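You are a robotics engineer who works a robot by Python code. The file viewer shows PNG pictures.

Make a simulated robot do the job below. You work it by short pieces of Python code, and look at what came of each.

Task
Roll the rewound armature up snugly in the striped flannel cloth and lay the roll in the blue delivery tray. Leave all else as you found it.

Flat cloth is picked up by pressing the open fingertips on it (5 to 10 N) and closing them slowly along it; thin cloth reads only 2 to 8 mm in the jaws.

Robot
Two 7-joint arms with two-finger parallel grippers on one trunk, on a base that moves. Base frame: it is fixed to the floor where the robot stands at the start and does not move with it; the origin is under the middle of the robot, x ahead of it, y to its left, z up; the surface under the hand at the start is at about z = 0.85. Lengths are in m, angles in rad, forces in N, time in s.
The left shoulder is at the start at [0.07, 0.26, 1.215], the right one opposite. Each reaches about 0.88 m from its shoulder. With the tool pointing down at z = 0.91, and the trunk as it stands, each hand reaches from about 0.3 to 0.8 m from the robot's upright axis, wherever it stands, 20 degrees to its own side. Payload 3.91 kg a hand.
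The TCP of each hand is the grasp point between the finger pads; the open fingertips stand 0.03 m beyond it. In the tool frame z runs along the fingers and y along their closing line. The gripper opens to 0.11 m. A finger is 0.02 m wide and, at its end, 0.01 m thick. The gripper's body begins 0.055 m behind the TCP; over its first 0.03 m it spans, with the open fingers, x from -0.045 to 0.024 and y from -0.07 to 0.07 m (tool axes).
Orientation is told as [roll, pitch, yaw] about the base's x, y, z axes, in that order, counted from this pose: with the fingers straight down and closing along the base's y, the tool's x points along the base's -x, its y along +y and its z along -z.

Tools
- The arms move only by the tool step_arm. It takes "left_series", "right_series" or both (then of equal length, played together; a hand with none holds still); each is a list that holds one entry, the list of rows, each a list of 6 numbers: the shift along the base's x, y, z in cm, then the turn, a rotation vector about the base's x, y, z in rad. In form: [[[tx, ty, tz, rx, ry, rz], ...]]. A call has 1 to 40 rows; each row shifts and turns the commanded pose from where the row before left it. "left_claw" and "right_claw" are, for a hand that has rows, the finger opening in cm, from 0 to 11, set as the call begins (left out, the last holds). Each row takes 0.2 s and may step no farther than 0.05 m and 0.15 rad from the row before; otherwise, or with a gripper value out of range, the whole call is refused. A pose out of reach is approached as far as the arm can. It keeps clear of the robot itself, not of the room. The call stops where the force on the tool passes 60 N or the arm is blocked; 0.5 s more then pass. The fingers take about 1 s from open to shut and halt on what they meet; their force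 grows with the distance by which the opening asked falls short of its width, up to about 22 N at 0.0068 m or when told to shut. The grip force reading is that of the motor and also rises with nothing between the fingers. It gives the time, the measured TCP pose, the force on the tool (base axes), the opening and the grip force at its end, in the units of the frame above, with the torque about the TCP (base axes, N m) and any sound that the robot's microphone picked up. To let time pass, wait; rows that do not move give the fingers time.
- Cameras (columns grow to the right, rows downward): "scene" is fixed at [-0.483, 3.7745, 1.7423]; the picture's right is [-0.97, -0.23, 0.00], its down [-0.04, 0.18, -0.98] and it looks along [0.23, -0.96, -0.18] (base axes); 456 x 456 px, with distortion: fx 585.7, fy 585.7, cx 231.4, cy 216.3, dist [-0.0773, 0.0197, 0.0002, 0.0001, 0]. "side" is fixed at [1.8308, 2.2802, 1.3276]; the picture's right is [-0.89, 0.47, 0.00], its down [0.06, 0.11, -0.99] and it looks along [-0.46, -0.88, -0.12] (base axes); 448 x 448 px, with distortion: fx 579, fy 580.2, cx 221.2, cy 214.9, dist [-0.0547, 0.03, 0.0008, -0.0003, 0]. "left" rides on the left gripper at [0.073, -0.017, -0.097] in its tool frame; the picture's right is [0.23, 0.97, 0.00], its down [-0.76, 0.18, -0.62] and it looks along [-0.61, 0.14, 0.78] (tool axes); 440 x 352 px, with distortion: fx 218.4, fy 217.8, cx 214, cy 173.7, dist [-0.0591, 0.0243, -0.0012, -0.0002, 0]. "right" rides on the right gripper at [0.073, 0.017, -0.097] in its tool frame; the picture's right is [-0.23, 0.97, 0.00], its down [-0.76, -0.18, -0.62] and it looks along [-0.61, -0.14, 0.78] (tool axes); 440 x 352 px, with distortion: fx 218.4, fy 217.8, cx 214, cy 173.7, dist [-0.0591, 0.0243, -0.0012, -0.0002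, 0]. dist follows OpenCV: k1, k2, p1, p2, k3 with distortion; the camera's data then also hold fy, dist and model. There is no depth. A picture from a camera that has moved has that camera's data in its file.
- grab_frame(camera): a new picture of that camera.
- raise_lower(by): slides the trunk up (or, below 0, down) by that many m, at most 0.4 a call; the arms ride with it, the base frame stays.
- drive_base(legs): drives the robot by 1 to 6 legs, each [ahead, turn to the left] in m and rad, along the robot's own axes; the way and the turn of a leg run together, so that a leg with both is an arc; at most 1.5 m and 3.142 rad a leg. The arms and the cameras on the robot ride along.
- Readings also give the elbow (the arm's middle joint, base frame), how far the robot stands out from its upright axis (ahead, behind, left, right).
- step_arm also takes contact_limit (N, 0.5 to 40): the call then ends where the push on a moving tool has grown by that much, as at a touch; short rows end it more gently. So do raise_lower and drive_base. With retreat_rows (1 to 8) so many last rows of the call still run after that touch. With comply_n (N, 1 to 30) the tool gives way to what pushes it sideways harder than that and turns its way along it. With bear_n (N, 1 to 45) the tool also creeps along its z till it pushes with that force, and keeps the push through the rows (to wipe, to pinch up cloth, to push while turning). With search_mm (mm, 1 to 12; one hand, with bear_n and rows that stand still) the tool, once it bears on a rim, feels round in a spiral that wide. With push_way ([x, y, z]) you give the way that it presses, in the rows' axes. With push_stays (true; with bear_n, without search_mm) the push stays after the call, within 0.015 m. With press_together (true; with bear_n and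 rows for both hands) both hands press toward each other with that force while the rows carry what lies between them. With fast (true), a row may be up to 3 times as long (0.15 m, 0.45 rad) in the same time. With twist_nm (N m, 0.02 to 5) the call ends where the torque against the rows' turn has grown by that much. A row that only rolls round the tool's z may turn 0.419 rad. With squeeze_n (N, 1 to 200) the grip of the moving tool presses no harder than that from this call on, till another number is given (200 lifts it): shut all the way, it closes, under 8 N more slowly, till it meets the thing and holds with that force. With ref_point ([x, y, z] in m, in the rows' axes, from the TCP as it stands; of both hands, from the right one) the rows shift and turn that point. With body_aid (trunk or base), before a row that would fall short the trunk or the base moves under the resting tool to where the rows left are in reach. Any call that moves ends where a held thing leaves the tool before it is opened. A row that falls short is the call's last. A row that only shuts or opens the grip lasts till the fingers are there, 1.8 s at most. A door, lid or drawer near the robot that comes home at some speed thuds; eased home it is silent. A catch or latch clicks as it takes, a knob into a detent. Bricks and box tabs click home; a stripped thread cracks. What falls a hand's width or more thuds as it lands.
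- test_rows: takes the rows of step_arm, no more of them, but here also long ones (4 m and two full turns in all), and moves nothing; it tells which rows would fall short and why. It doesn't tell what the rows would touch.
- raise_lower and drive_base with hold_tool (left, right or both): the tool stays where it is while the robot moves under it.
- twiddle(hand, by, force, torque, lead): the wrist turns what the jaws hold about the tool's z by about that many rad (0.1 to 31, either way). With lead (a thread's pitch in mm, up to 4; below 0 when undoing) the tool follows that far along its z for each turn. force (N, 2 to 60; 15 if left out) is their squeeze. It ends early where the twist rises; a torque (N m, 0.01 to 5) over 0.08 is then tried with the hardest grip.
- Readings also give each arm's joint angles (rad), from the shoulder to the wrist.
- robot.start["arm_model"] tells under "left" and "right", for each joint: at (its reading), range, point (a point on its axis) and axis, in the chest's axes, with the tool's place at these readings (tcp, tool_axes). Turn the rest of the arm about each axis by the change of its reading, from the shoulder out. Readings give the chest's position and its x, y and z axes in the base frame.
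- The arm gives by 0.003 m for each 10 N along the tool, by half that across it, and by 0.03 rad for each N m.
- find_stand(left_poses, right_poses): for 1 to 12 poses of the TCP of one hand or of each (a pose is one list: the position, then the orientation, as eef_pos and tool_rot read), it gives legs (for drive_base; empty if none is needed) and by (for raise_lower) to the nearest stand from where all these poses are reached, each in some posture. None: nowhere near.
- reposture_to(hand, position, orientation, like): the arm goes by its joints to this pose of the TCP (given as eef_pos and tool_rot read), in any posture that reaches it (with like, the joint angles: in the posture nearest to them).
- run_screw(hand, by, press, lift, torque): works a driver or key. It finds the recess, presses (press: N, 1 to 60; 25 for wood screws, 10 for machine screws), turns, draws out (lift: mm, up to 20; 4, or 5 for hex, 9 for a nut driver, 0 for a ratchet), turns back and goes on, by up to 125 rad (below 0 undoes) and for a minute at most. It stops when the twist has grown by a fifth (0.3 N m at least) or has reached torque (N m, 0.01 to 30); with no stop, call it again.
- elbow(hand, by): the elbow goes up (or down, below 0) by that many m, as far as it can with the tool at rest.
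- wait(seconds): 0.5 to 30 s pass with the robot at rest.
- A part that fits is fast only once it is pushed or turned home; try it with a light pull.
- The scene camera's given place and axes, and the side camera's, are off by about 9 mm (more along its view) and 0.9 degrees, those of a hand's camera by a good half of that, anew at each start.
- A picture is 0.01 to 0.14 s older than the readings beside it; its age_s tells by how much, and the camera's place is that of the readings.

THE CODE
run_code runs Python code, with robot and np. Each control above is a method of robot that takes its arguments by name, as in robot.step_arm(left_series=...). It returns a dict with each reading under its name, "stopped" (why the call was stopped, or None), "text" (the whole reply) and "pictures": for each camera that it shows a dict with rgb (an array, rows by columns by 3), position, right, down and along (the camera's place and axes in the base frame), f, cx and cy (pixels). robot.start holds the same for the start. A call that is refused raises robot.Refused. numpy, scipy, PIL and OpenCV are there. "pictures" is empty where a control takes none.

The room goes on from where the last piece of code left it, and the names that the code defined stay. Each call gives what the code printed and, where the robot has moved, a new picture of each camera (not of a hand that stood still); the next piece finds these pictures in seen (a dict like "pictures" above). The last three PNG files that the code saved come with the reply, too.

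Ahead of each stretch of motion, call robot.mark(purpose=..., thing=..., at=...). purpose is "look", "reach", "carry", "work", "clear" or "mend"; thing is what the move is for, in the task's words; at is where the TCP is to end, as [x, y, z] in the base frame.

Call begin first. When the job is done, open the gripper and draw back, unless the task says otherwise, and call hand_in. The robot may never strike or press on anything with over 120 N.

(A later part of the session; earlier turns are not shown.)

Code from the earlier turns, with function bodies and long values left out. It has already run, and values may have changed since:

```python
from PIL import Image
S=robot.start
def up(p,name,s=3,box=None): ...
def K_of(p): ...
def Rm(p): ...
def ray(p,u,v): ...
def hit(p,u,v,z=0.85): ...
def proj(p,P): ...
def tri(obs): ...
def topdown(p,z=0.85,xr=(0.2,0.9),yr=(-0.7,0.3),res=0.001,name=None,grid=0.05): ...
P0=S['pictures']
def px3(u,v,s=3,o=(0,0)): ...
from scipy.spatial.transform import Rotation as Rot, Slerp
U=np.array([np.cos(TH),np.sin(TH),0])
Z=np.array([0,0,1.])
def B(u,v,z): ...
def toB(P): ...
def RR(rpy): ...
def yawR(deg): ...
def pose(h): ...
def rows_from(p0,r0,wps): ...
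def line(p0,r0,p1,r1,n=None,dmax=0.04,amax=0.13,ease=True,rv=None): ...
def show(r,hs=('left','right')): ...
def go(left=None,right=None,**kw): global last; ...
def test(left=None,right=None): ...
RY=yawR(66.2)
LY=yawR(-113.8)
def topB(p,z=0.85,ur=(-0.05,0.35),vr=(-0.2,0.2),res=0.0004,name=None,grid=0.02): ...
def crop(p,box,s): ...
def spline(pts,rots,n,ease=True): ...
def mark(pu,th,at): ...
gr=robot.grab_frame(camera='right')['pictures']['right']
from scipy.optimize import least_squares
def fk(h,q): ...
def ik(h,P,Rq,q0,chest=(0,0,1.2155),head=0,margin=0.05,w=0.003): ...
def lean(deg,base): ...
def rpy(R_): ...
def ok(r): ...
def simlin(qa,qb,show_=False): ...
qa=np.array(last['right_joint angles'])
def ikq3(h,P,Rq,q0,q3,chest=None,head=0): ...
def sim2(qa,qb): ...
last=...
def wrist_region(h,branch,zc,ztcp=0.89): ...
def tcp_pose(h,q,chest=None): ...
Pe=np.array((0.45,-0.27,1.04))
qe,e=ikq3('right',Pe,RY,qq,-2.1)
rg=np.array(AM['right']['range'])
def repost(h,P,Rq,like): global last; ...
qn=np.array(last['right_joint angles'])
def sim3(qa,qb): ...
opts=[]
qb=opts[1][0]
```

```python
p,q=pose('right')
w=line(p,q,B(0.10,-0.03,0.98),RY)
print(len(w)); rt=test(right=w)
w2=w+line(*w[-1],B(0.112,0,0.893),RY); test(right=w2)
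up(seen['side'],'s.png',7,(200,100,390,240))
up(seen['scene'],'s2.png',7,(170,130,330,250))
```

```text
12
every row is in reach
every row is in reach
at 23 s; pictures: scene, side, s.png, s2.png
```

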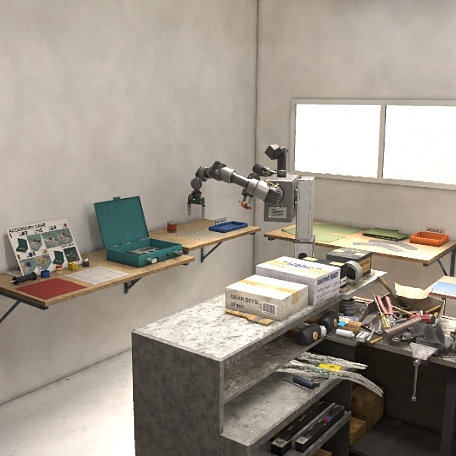

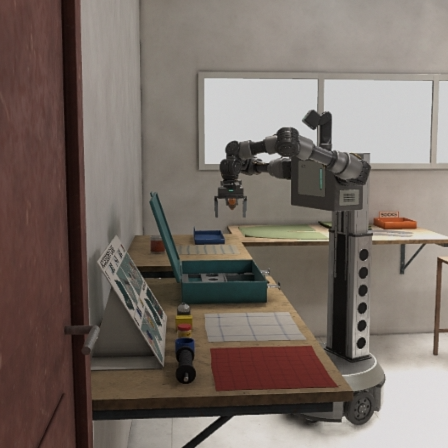

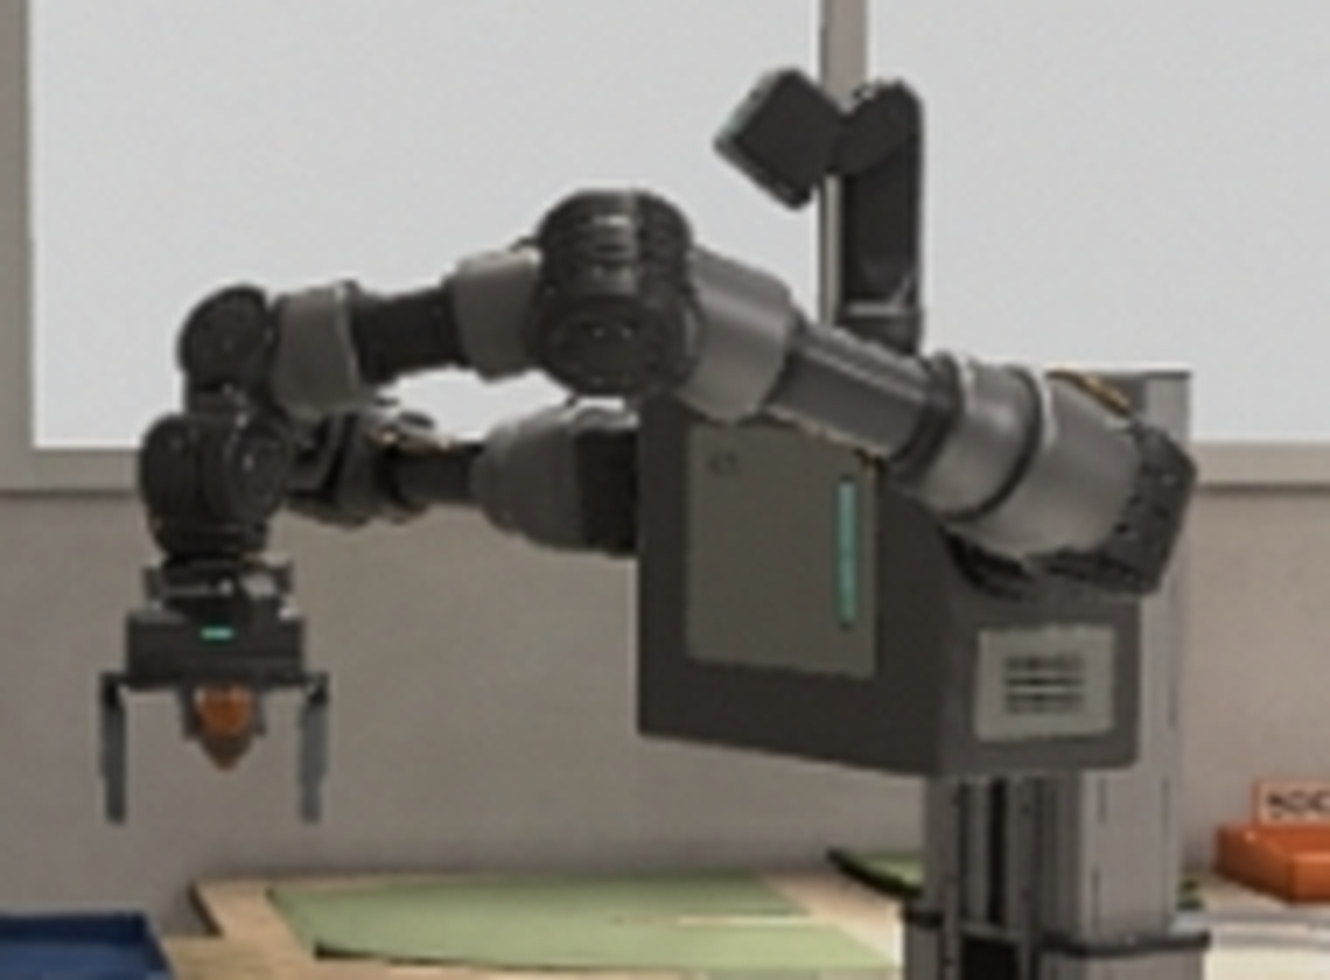

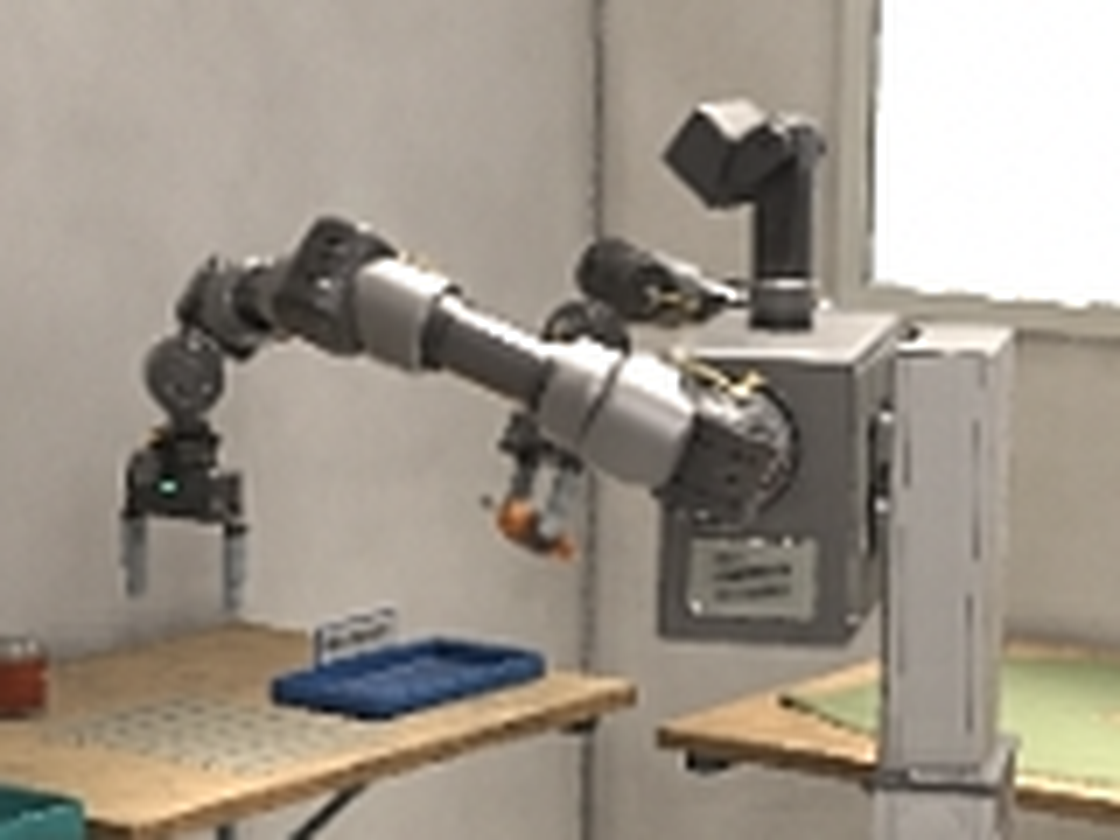

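```python
p,q=pose('right')
w=line(p,q,B(0.112,-0.005,0.955),RY,n=14)
assert ok(test(right=w))
mark('carry','rewound armature',B(0.112,-0.001,0.894))
r=go(right=w); show(r)
if r['stopped'] is None and np.linalg.norm(pose('right')[0]-w[-1][0])<0.01:
    r=robot.drive_base(legs=[[0.21,-0.22]],hold_tool='both'); last=r; show(r); print(r['robot x, y, heading'],r['chest position'])
```

```text
every row is in reach
stopped: None t 26.3
left pos [0.6155 0.0616 1.0522] B [0.051  0.1682 1.0522] rot [  -0.2   -0.2 -113.8] F [0.4, 0.2, -0.3] T [-0.02, -0.01, 0.0] gap 0.11 gf 0.1
   q [1.981, -0.042, -2.108, 1.122, -1.243, 0.607, 0.735] elb [0.4221, 0.2177, 1.3513]
right pos [ 0.6009 -0.1225  0.954 ] B [ 0.1119 -0.0062  0.954 ] rot [ 0.2 -0.2 66.3] F [0.3, 0.6, -5.3] T [0.04, -0.06, -0.01] gap 0.0411 gf 22.9
   q [1.785, 0.161, -2.005, 1.307, -1.234, 0.307, 1.567] elb [0.4413, -0.2903, 1.2777]
stopped: None t 31.5
left pos [0.615  0.0614 1.0525] B [0.0506 0.1678 1.0525] rot [  -0.1   -0.1 -114.1] F [0.8, -0.3, -0.3] T [0.02, 0.01, -0.04] gap 0.11 gf 0.0
   q [2.072, 0.469, -1.794, 2.389, -1.25, 0.311, 1.721] elb [0.6684, 0.2867, 1.3749]
right pos [ 0.601  -0.1225  0.9539] B [ 0.112  -0.0061  0.9539] rot [ 0.1 -0.2 66.1] F [-0.5, -0.2, -5.6] T [0.04, -0.03, 0.01] gap 0.0411 gf 22.3
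   q [1.772, 0.017, -1.799, 1.96, -1.285, 0.101, 2.131] elb [0.5866, -0.3498, 1.2809]
[0.2086, -0.0272, -0.223] [0.2088, -0.0232, 1.2148]
at 31 s; pictures: scene, right, side
```

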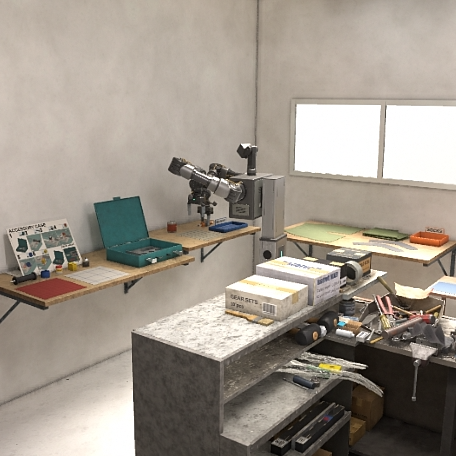

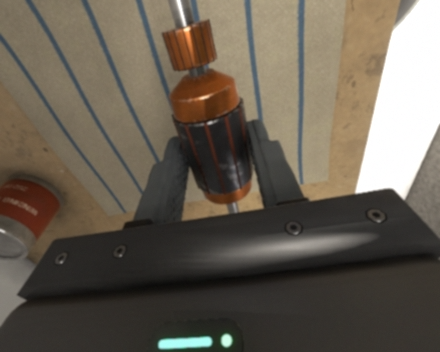

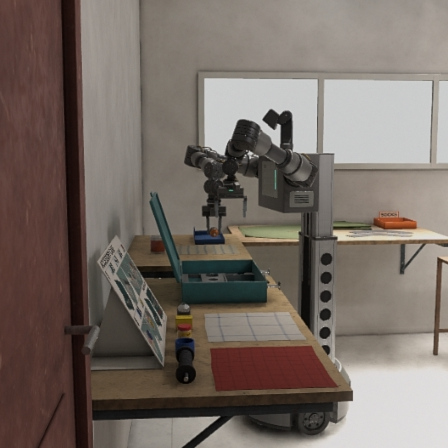

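```python
P3={'left':robot.grab_frame(camera='left')['pictures']['left'],'right':robot.grab_frame(camera='right')['pictures']['right']}
up(P3['left'],'a.png',4,(70,70,380,260))
up(P3['right'],'b.png',4,(60,60,370,250))
up(gr,'c.png',5,(20,110,290,250))
```

```text
at 31 s; pictures: a.png, b.png, c.png
```

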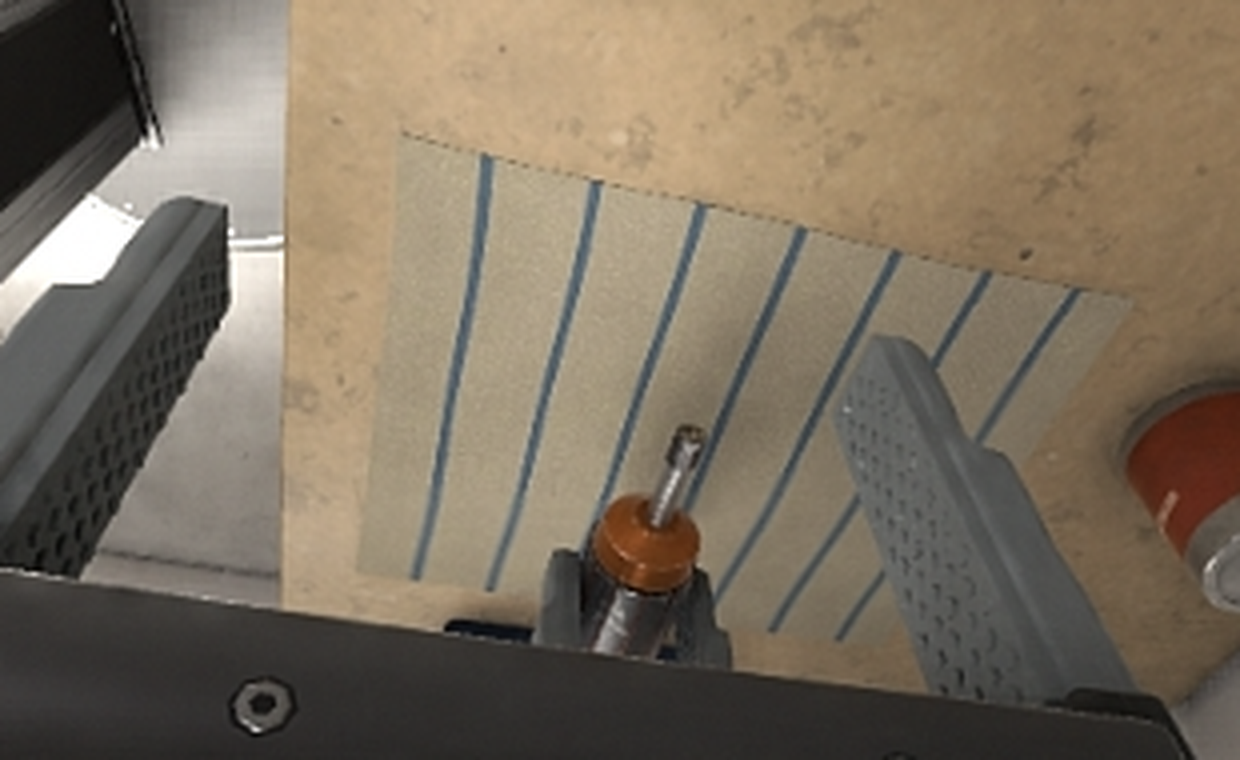

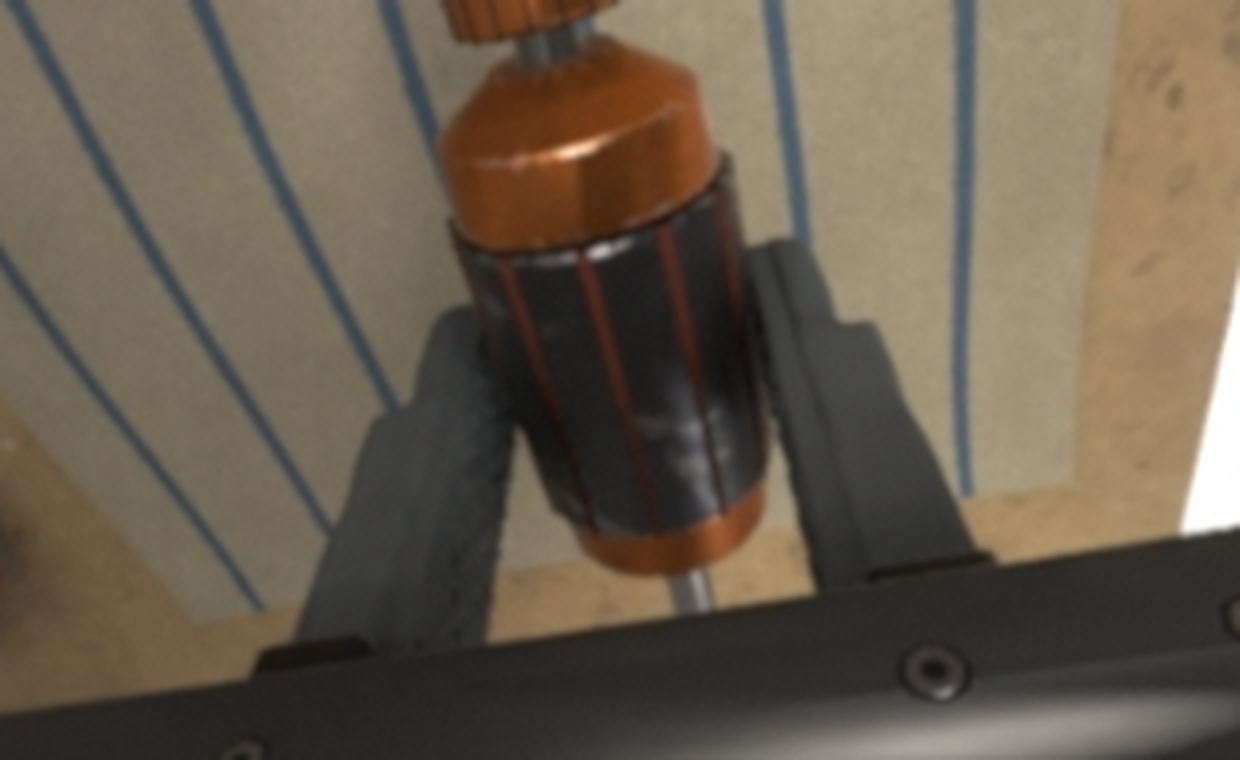

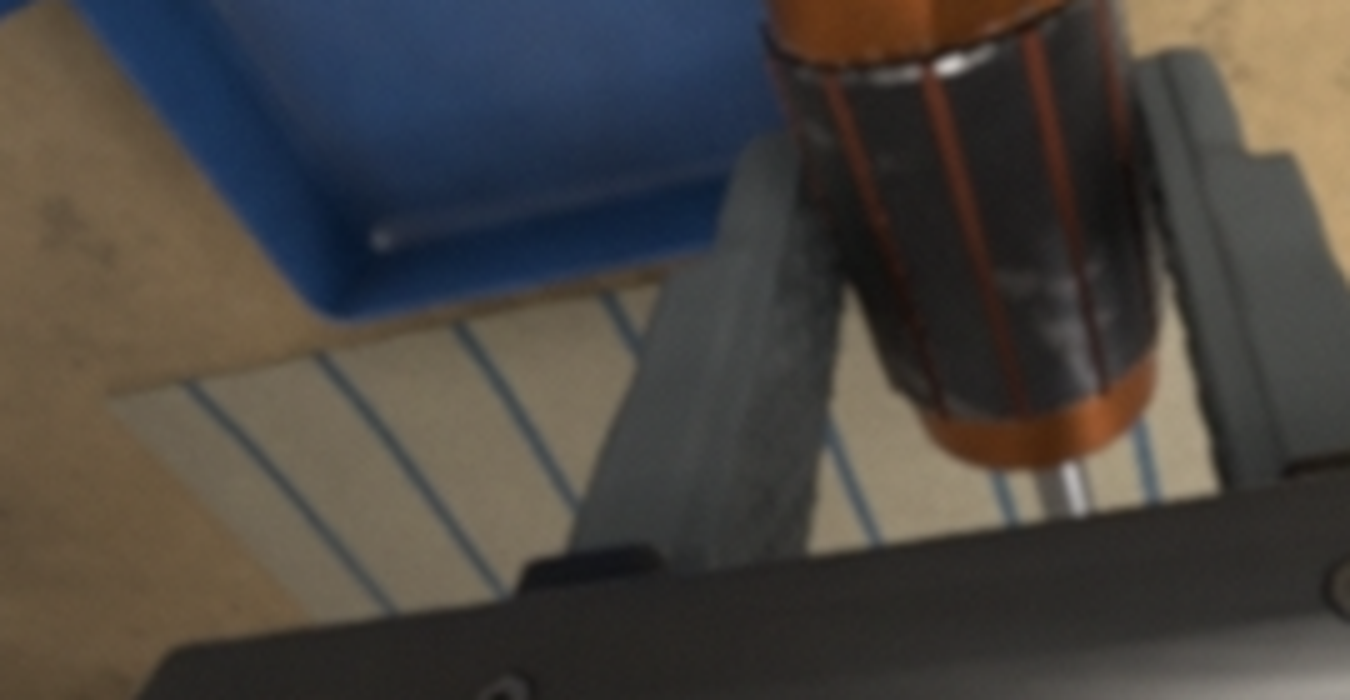

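```python
obs=[]
def add(cam,p,s,o,d):
    for k,(u,v) in d.items(): obs.append((cam,p,k,np.array(px3(u,v,s,o))))
add('left',P0['left'],6,(70,0),dict(nl=(1231,625),l1=(1147,708),l2=(1050,806),l3=(966,898),l4=(886,979),l5=(813,1052),l6=(750,1119),l7=(694,1184),fl=(660,1224),r1=(367,105),r2=(296,269),r3=(230,412),r4=(168,538),r5=(121,655),r6=(83,762)))
add('left',P3['left'],4,(70,70),dict(nl=(402,133),l1=(488,155),l2=(597,181),l3=(702,204),l4=(803,228),l5=(897,252),l6=(989,271),l7=(1077,289),fl=(1134,298),nr=(357,572),r1=(415,580),r2=(490,591),r6=(772,631),r7=(839,641)))
add('right',P3['right'],4,(60,60),dict(nl=(1075,483),l1=(967,497),l7=(263,611),fl=(196,622)))
add('right',gr,5,(20,110),dict(fr=(103,400),r7=(187,381),r6=(318,355),r5=(458,322),r4=(607,291)))
add('right',P0['right'],3,(0,0),dict(nr=(1281,238),r1=(1230,302)))
tips=[]
for cam,pix in (('left',[(380,365),(383,440),(866,462),(835,522)]),('right',[(406,437),(438,500),(903,333),(905,410)])):
    pos=np.array(S[cam+'_eef_pos']); Rq=RR(S[cam+'_tool_rot'])
    for (y,x),uv in zip([(y,x) for y in(-0.055,0.055) for x in(-0.01,0.01)],pix):
        tips.append((cam,P0[cam],pos+Rq.apply([x,y,-0.03]),np.array(px3(*uv))))
names=sorted({o[2] for o in obs})
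def corr(p,c):
    M=Rm(p); M2=Rot.from_rotvec(c[3:]).as_matrix()@M
    d=dict(p); d['position']=np.array(p['position'])+M.T@c[:3]; d['right'],d['down'],d['along']=M2; return d
x0=np.r_[np.zeros(12),0.851,np.concatenate([hit(*[(o[1],o[3][0],o[3][1]) for o in obs if o[2]==n][0])[:2] for n in names])]
def res(x):
    C={'left':x[:6],'right':x[6:12]}; pts={n:np.r_[x[13+2*i:15+2*i],x[12]] for i,n in enumerate(names)}
    out=[(proj(corr(p,C[c]),pts[k])[0]-uv)/0.6 for c,p,k,uv in obs]+[(proj(corr(p,C[c]),P)[0]-uv)/1.2 for c,p,P,uv in tips]
    sg=np.r_[[0.003]*3,[0.007]*3]
    return np.r_[np.concatenate(out),x[:6]/sg,x[6:12]/sg,(x[12]-0.851)/0.004]
sol=least_squares(res,x0,x_scale=0.001); x=sol.x
CAL={'left':x[:6],'right':x[6:12]}; print(CAL,x[12],np.sqrt(np.mean(sol.fun**2)))
for i,n in enumerate(names): print(n,toB(np.r_[x[13+2*i:15+2*i],x[12]]))
def cam(h): return corr(robot.grab_frame(camera=h)['pictures'][h],CAL[h])
cl,cr=corr(P3['left'],CAL['left']),corr(P3['right'],CAL['right'])
print('TCP',toB(pose('right')[0]),'shaft end',toB(hit(cl,*px3(690,436,4,(70,70)),z=pose('right')[0][2]-0.0215)))
```

```text
{'left': array([ 0.0029, -0.004 , -0.0029,  0.0068, -0.0023, -0.0079]), 'right': array([-0.002 ,  0.0049,  0.0002, -0.0062, -0.0003, -0.0035])} 0.8506088707763766 0.6308530894634634
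fl [0.2963 0.1188 0.8506]
fr [ 0.2951 -0.1201  0.8506]
l1 [0.0317 0.1209 0.8506]
l2 [0.0716 0.1191 0.8506]
l3 [0.1116 0.119  0.8506]
l4 [0.1518 0.118  0.8506]
l5 [0.1914 0.1165 0.8506]
l6 [0.2308 0.1168 0.8506]
l7 [0.2699 0.1181 0.8506]
nl [-0.0002  0.1225  0.8506]
nr [-0.0009 -0.1174  0.8506]
r1 [ 0.0299 -0.118   0.8506]
r2 [ 0.0695 -0.1177  0.8506]
r3 [ 0.1094 -0.1193  0.8506]
r4 [ 0.1492 -0.1214  0.8506]
r5 [ 0.1889 -0.1214  0.8506]
r6 [ 0.2291 -0.1201  0.8506]
r7 [ 0.2688 -0.1201  0.8506]
TCP [ 0.112  -0.0061  0.9539] shaft end [0.1115 0.0744 0.9324]
at 31 s; pictures: none, as the robot has not moved
```

```python
p,q=pose('right')
q1=yawR(66.5)
w=line(p,q,B(0.113,0.003,0.902),q1,n=5)
r=go(right=w); show(r,['right'])
p,q=pose('right')
r=go(right=line(p,q,B(0.113,0.003,0.890),q,n=4,ease=False),contact_limit=4); show(r,['right'])
```

```text
stopped: None t 33.2
right pos [ 0.6076 -0.1144  0.9027] B [0.1148 0.0039 0.9027] rot [ 0.1 -0.2 66.6] F [0.2, -0.2, -6.4] T [0.01, 0.0, 0.01] gap 0.0411 gf 21.5
   q [1.712, -0.033, -1.927, 1.888, -1.182, 0.024, 2.089] elb [0.5946, -0.3345, 1.2598]
stopped: stopped in row 4 (right hand): the force on the tool changed by as much as was asked; the commanded pose now lies on the row's line, as far along as the tool got t 34.7
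right pos [ 0.6045 -0.1152  0.8926] B [0.1123 0.002  0.8926] rot [ 0.1 -0.2 66.6] F [-0.7, 0.7, -4.3] T [0.03, -0.02, -0.01] gap 0.0411 gf 22.0
   q [1.691, -0.035, -1.937, 1.883, -1.178, 0.003, 2.082] elb [0.5939, -0.3336, 1.2527]
at 35 s; pictures: scene, right, side
```

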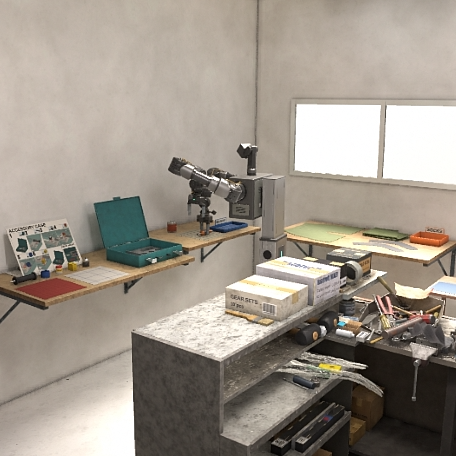

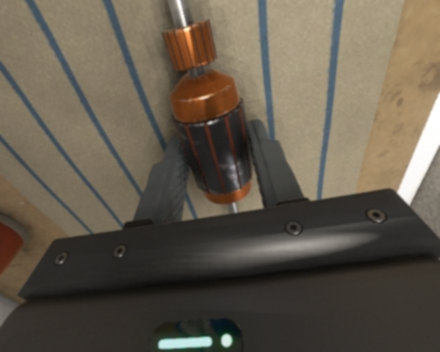

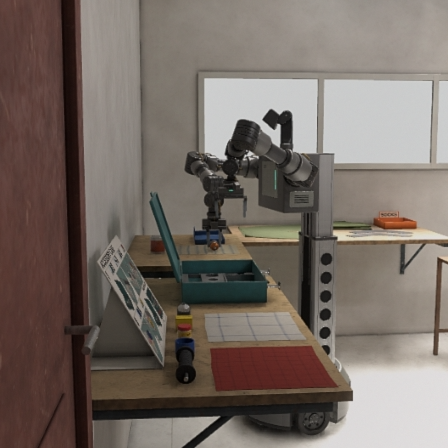

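```python
p,q=pose('right')
mark('clear','rewound armature',p+[0,0,0.042])
w=[(p,q)]*3+line(p,q,p+[0,0,0.042],q,n=4)
r=go(right=w,right_claw=5.6); show(r,['right'])
SP=0.072; UP=0.0255
p,q=pose('right'); wr=spline([p,B(0.07,-0.04,0.935),B(UP,-SP,0.893)],[q,RY,RY],12)
p,q=pose('left'); wl=spline([p,B(0.035,0.11,0.96),B(UP,SP,0.893)],[q,LY,LY],12)
if ok(test(left=wl,right=wr)):
    mark('reach','striped flannel cloth',B(UP,-SP,0.88))
    r=go(left=wl,right=wr,left_claw=3.15,right_claw=3.15); show(r)
    cl,cr=cam('left'),cam('right')
    a=topB(cl,z=0.851,ur=(-0.04,0.2),vr=(-0.14,0.16),res=0.0004); b=topB(cr,z=0.851,ur=(-0.04,0.2),vr=(-0.16,0.14),res=0.0004)
    Image.fromarray(np.hstack([a,b])).save('a.png')
```

```text
stopped: None t 37.1
right pos [ 0.6038 -0.1164  0.9349] B [0.1121 0.0006 0.9349] rot [ 0.1 -0.2 66.6] F [0.3, -0.5, -0.3] T [0.03, 0.01, -0.02] gap 0.0561 gf 0.0
   q [1.766, -0.016, -1.871, 1.927, -1.218, 0.08, 2.115] elb [0.5922, -0.3373, 1.28]
every row is in reach
stopped: None t 39.9
left pos [ 0.5525 -0.0158  0.8928] B [0.0246 0.0719 0.8928] rot [  -0.2    0.  -114. ] F [-0.7, 0.1, -0.6] T [-0.05, 0.01, -0.01] gap 0.0311 gf 0.0
   q [1.714, 0.084, -1.998, 2.292, -1.159, -0.155, 1.946] elb [0.7008, 0.1356, 1.2548]
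right pos [ 0.4961 -0.1472  0.8927] B [ 0.026  -0.0711  0.8927] rot [-0.2  0.2 66.1] F [-0.1, 0.8, -0.9] T [-0.03, -0.01, -0.02] gap 0.0309 gf 0.2
   q [1.672, -0.019, -1.943, 2.316, -1.229, -0.173, 2.484] elb [0.5948, -0.3379, 1.2456]
at 40 s; pictures: scene, right, left, side, a.png
```

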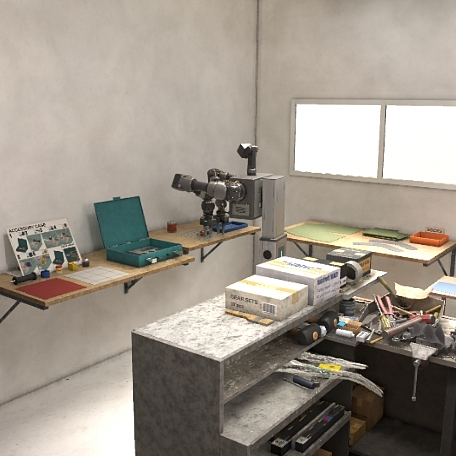

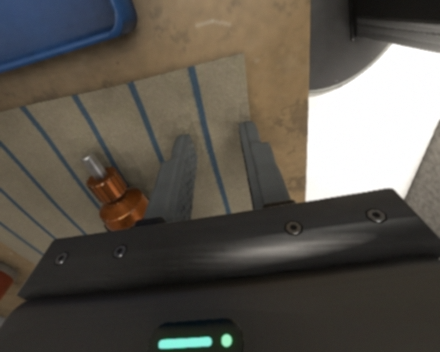

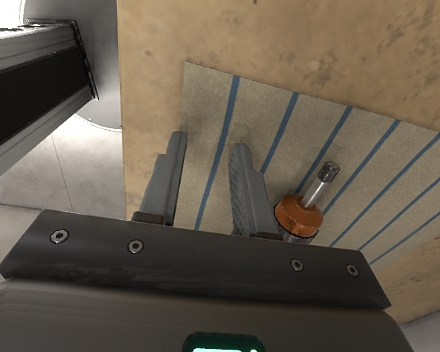

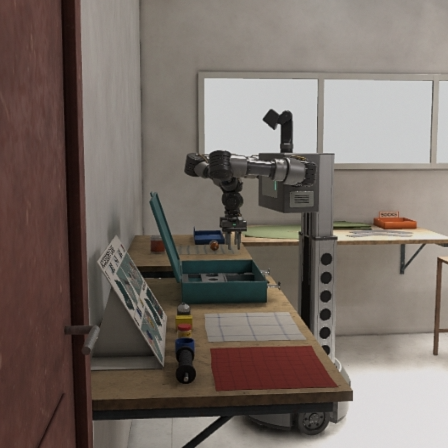

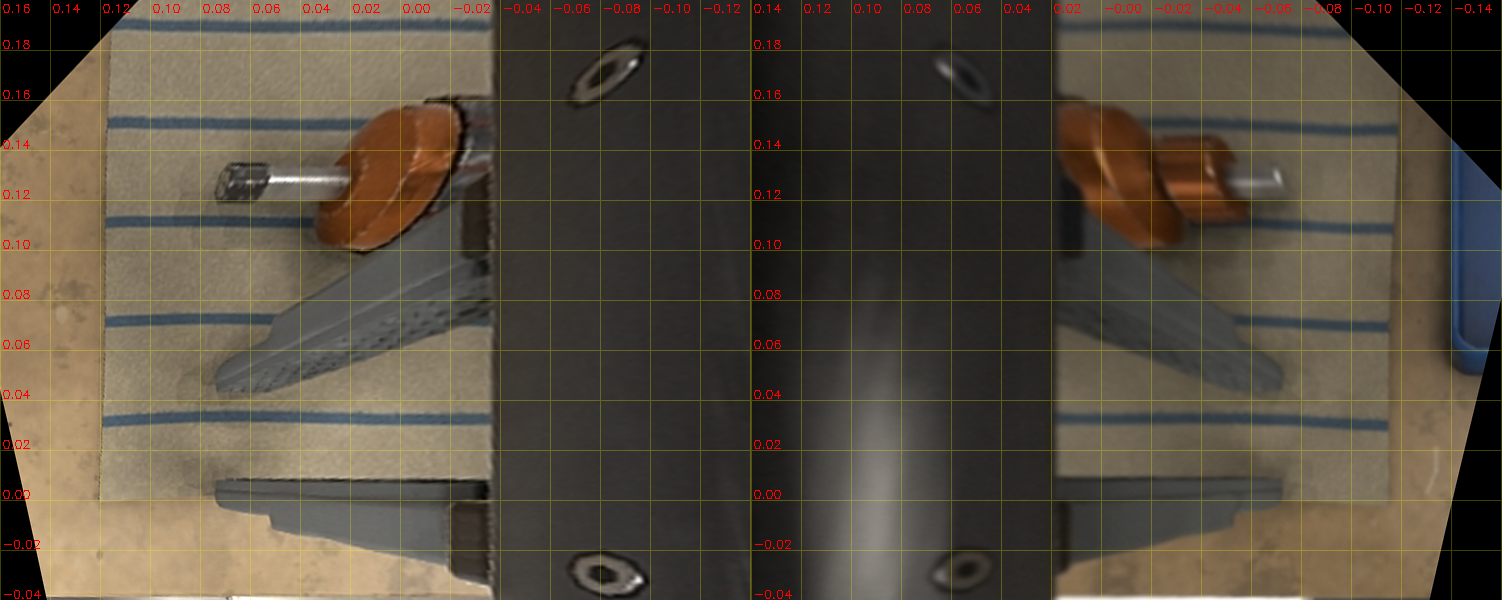

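```python
def tip2tcp(T,Rq): return np.array(T)+Rq.apply([0,0,0.03])
def fold_path(base,v,keys,n):
    pts=[B(u,v,z) for u,z,a in keys]; rots=[lean(a,base) for u,z,a in keys]
    return [(tip2tcp(T,Rq),Rq) for T,Rq in spline(pts,rots,n)]
keys=[(0.043,0.851,0),(0.046,0.872,0),(0.060,0.897,8),(0.085,0.910,20),(0.115,0.908,32),(0.150,0.900,40),(0.18,0.93,40)]
test(left=fold_path(LY,SP,keys,24),right=fold_path(RY,-SP,keys,24))
pl,ql=pose('left');pr,qr=pose('right')
wl=line(pl,ql,B(0.0285,SP,0.8835),LY,n=3)+[(B(0.0285,SP,0.8835),LY)]*5
wr=line(pr,qr,B(0.0285,-SP,0.8835),RY,n=3)+[(B(0.0285,-SP,0.8835),RY)]*5
r=go(left=wl[:3],right=wr[:3]); show(r)
r=robot.step_arm(left_series=[[[0]*6]*6],right_series=[[[0]*6]*6],bear_n=7); last=r; show(r); print(r['text'][:600])
```

```text
left hand would fall short: row 19, 20, 21, 22 (row 19: joint 3 at its end (1 is at the shoulder); short by 0.006 m and 0.0 rad; the last pose is in reach with the trunk moved by -0.3 m; with body_aid the robot looks for a place from which the rows are in reach)
stopped: None t 40.9
left pos [ 0.5571 -0.0178  0.8827] B [0.0296 0.072  0.8827] rot [   0.5    0.  -113.4] F [0.2, 0.7, -0.1] T [-0.01, 0.03, 0.0] gap 0.0311 gf 0.0
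   q [1.691, 0.084, -2.014, 2.271, -1.159, -0.187, 1.934] elb [0.7026, 0.1352, 1.2477]
right pos [ 0.4981 -0.1492  0.8832] B [ 0.0286 -0.0721  0.8832] rot [ 0.2 -0.3 66.1] F [-0.3, 0.0, -0.5] T [0.0, -0.03, 0.0] gap 0.0309 gf 0.1
   q [1.648, -0.003, -1.955, 2.3, -1.223, -0.195, 2.452] elb [0.5949, -0.3458, 1.2306]
stopped: None t 42.3
left pos [ 0.5564 -0.017   0.882 ] B [0.0286 0.0724 0.882 ] rot [   0.2   -0.1 -113.4] F [1.2, 0.1, 6.4] T [0.06, 0.07, 0.01] gap 0.0311 gf 0.1
   q [1.686, 0.084, -2.014, 2.264, -1.159, -0.183, 1.927] elb [0.6997, 0.1373, 1.2439]
right pos [ 0.4978 -0.1493  0.8808] B [ 0.0284 -0.0723  0.8808] rot [ 0.3 -0.2 66.1] F [0.2, -0.5, 7.0] T [-0.02, 0.05, -0.01] gap 0.0309 gf 0.0
   q [1.642, -0.003, -1.958, 2.295, -1.223, -0.197, 2.443] elb [0.5938, -0.3469, 1.2281]
clock: 42.3
left_eef_pos: [0.5564, -0.017, 0.882]
left_tool_rot: [0.003, -0.001, -1.979]
left_ft_force: [1.2, 0.1, 6.4]
left_mean force: [0.47, 0.28, 5.7]
left_torque: [0.06, 0.07, 0.01]
left_finger_gap: 0.0311
left_gripper_force: 0.1
left_joint angles: [1.686, 0.084, -2.014, 2.264, -1.159, -0.183, 1.927]
left_elbow: [0.6997, 0.1373, 1.2439]
right_eef_pos: [0.4978, -0.1493, 0.8808]
right_tool_rot: [0.006, -0.004, 1.153]
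right_ft_force: [0.2, -0.5, 7.0]
right_mean force: [0.1, -0.69, 5.89]
right_torque: [-0.02, 0.05, -0.01]
right_finger_gap: 0.0309
right_gripper_force: 0.0
right_joint angles: [
at 42 s; pictures: scene, right, left, side
```

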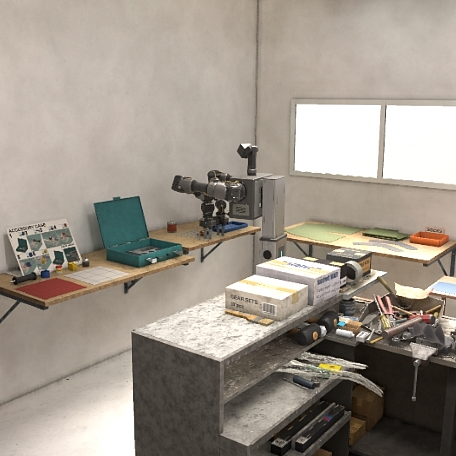

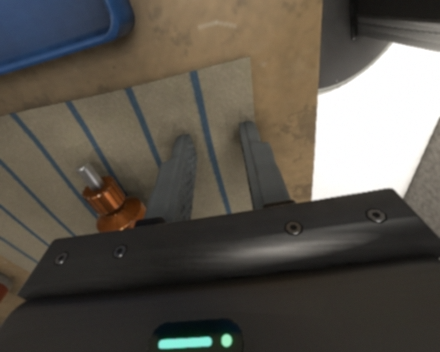

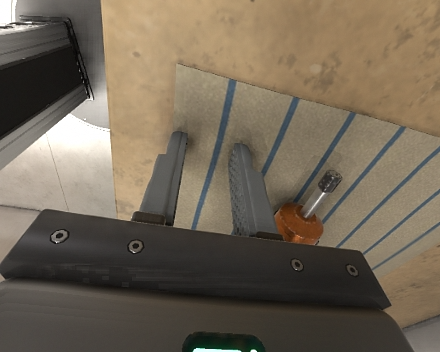

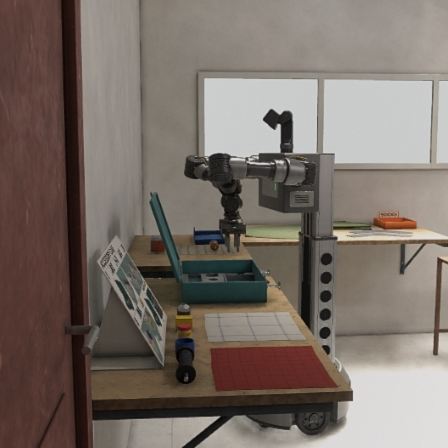

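```python
mark('work','striped flannel cloth',B(0.041,-SP,0.881))
def both(rows,**kw):
    global last
    r=robot.step_arm(left_series=[rows],right_series=[rows],**kw); last=r; return r
def sh(du,dz=0): return [float(x) for x in (du*U+dz*Z)*100]+[0,0,0]
for c in (2.3,1.5):
    r=both([sh(0.003),sh(0.001)],left_claw=c,right_claw=c,bear_n=7); show(r)
cl,cr=cam('left'),cam('right')
Image.fromarray(np.hstack([crop(cl,(140,40,340,240),4),crop(cr,(100,40,300,240),4)])).save('a.png')
```

```text
stopped: None t 43.7
left pos [ 0.5596 -0.0181  0.8819] B [0.032  0.0727 0.8819] rot [   0.2    0.1 -113.5] F [-0.2, -1.0, 4.2] T [0.02, 0.07, 0.01] gap 0.0228 gf 0.1
   q [1.686, 0.086, -2.014, 2.251, -1.161, -0.176, 1.913] elb [0.7056, 0.1344, 1.2463]
right pos [ 0.4995 -0.1491  0.8817] B [ 0.0299 -0.0714  0.8817] rot [ 0.2 -0.1 66.2] F [0.7, 0.0, 7.2] T [0.03, 0.06, -0.04] gap 0.0221 gf 0.2
   q [1.642, 0.002, -1.957, 2.286, -1.223, -0.192, 2.429] elb [0.5942, -0.3505, 1.2292]
stopped: None t 45.2
left pos [ 0.563  -0.0205  0.8819] B [0.0361 0.0719 0.8819] rot [   0.     0.1 -113.6] F [-0.7, -0.6, 4.1] T [0.0, 0.02, 0.0] gap 0.014 gf 0.1
   q [1.686, 0.093, -2.012, 2.234, -1.157, -0.166, 1.89] elb [0.7048, 0.1403, 1.2448]
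right pos [ 0.5045 -0.1505  0.8819] B [ 0.035  -0.0707  0.8819] rot [ 0.3  0.  66.2] F [-1.2, 0.5, 8.8] T [0.06, 0.06, 0.03] gap 0.0131 gf 1.0
   q [1.642, 0.012, -1.957, 2.272, -1.222, -0.183, 2.407] elb [0.594, -0.3508, 1.2305]
at 45 s; pictures: scene, right, left, side, a.png
```

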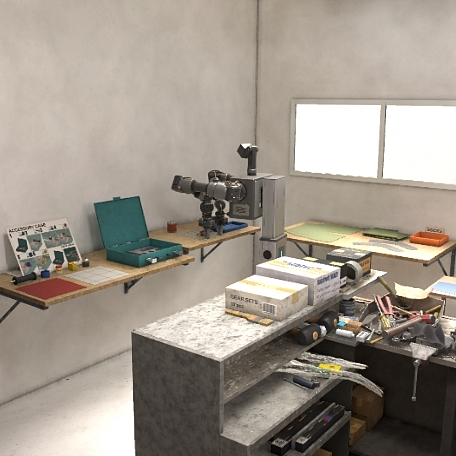

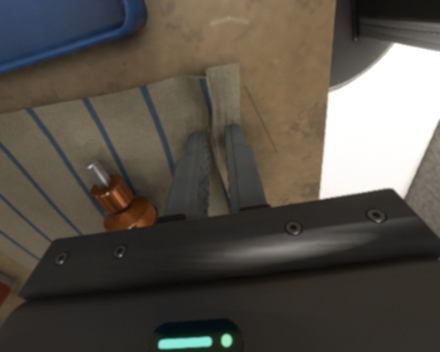

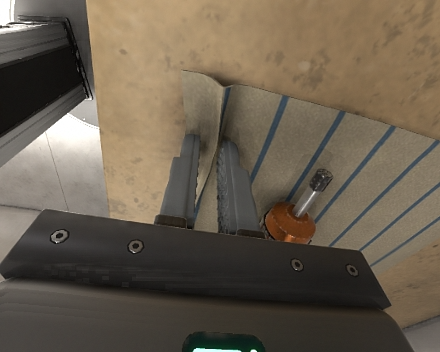

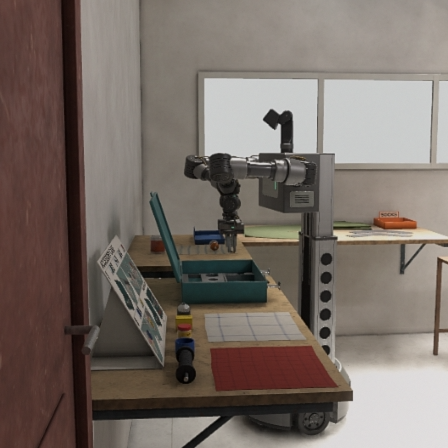

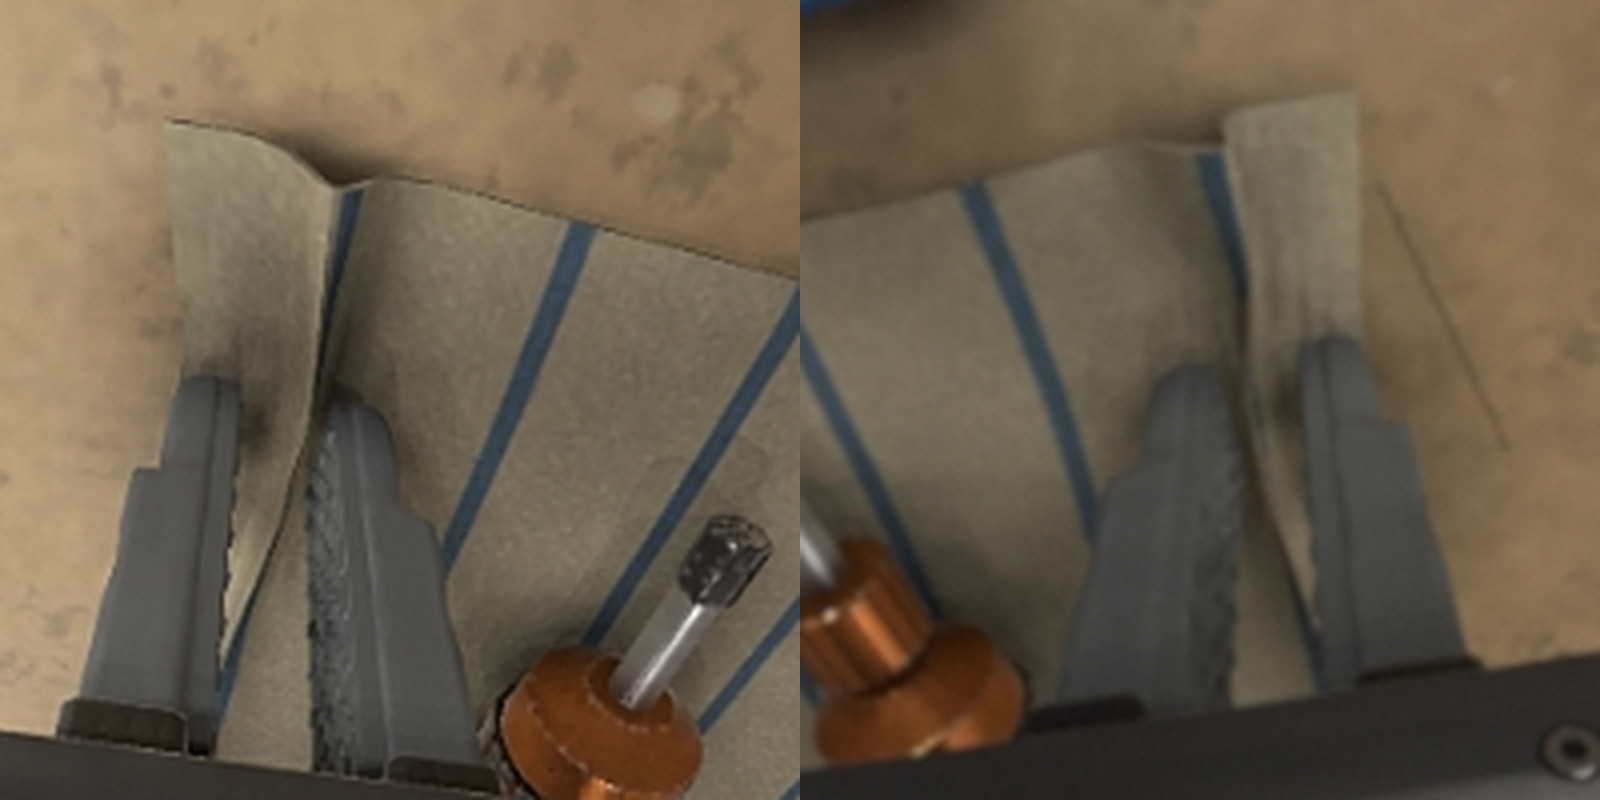

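```python
r=both([sh(0.002),sh(0.001)],left_claw=0.8,right_claw=0.8,bear_n=7); show(r)
r=both([sh(0.002),sh(0.001),sh(0),sh(0)],left_claw=0,right_claw=0,bear_n=7); show(r)
def tipB(h):
    p,q=pose(h); return toB(p-q.apply([0,0,0.03]))
print(tipB('left'),tipB('right'))
if min(r['left_finger_gap'],r['right_finger_gap'])>0.0005:
    u0=(tipB('left')[0]+tipB('right')[0])/2
    keys=[(u0,0.850,0),(u0+0.003,0.872,2),(0.060,0.894,8)]
    mark('work','striped flannel cloth',B(0.15,-SP,0.92))
    r=go(left=fold_path(LY,SP,keys,7),right=fold_path(RY,-SP,keys,7)); show(r)
cl,cr=cam('left'),cam('right')
Image.fromarray(np.hstack([crop(cl,(140,40,340,240),4),crop(cr,(100,40,300,240),4)])).save('a.png')
```

```text
stopped: None t 46.6
left pos [ 0.5646 -0.0212  0.8808] B [0.0378 0.0719 0.8808] rot [   0.2    0.1 -113.7] F [-0.1, -0.6, 4.8] T [0.02, 0.03, 0.02] gap 0.0075 gf 0.4
   q [1.686, 0.093, -2.011, 2.229, -1.159, -0.166, 1.885] elb [0.7048, 0.1403, 1.2448]
right pos [ 0.5067 -0.1531  0.8818] B [ 0.0381 -0.0722  0.8818] rot [-0.1 -0.2 66.4] F [0.4, 1.0, 8.4] T [0.08, 0.06, 0.02] gap 0.0041 gf 5.9
   q [1.644, 0.017, -1.958, 2.271, -1.223, -0.19, 2.398] elb [0.5935, -0.3546, 1.2286]
stopped: None t 47.9
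left pos [ 0.568  -0.0218  0.882 ] B [0.0412 0.0727 0.882 ] rot [   0.1    0.  -113.7] F [-0.9, 0.3, 4.5] T [0.02, 0.07, 0.04] gap 0.0022 gf 14.4
   q [1.686, 0.098, -2.009, 2.217, -1.157, -0.157, 1.869] elb [0.7051, 0.1429, 1.2438]
right pos [ 0.5094 -0.1545  0.882 ] B [ 0.0411 -0.0724  0.882 ] rot [ 0.3  0.  66.4] F [-0.2, 0.2, 6.7] T [-0.01, 0.07, -0.01] gap 0.002 gf 14.1
   q [1.644, 0.026, -1.957, 2.258, -1.22, -0.176, 2.377] elb [0.5944, -0.3569, 1.2308]
[0.0412 0.0727 0.852 ] [ 0.0409 -0.0724  0.852 ]
stopped: None t 50.5
left pos [ 0.5891 -0.0336  0.9198] B [0.0652 0.0704 0.9198] rot [  -7.9    0.  -113.8] F [0.0, 0.0, 1.4] T [0.02, 0.0, -0.01] gap 0.002 gf 14.4
   q [1.759, 0.136, -1.939, 2.087, -1.162, 0.134, 1.724] elb [0.703, 0.1521, 1.2782]
right pos [ 0.5315 -0.1625  0.9198] B [ 0.0645 -0.0708  0.9198] rot [ 7.7 -0.2 65.9] F [0.4, -0.4, 0.4] T [0.0, -0.04, 0.05] gap 0.0019 gf 13.9
   q [1.705, 0.15, -1.873, 2.187, -1.183, 0.056, 2.206] elb [0.5791, -0.4012, 1.2544]
at 51 s; pictures: scene, right, left, side, a.png
```

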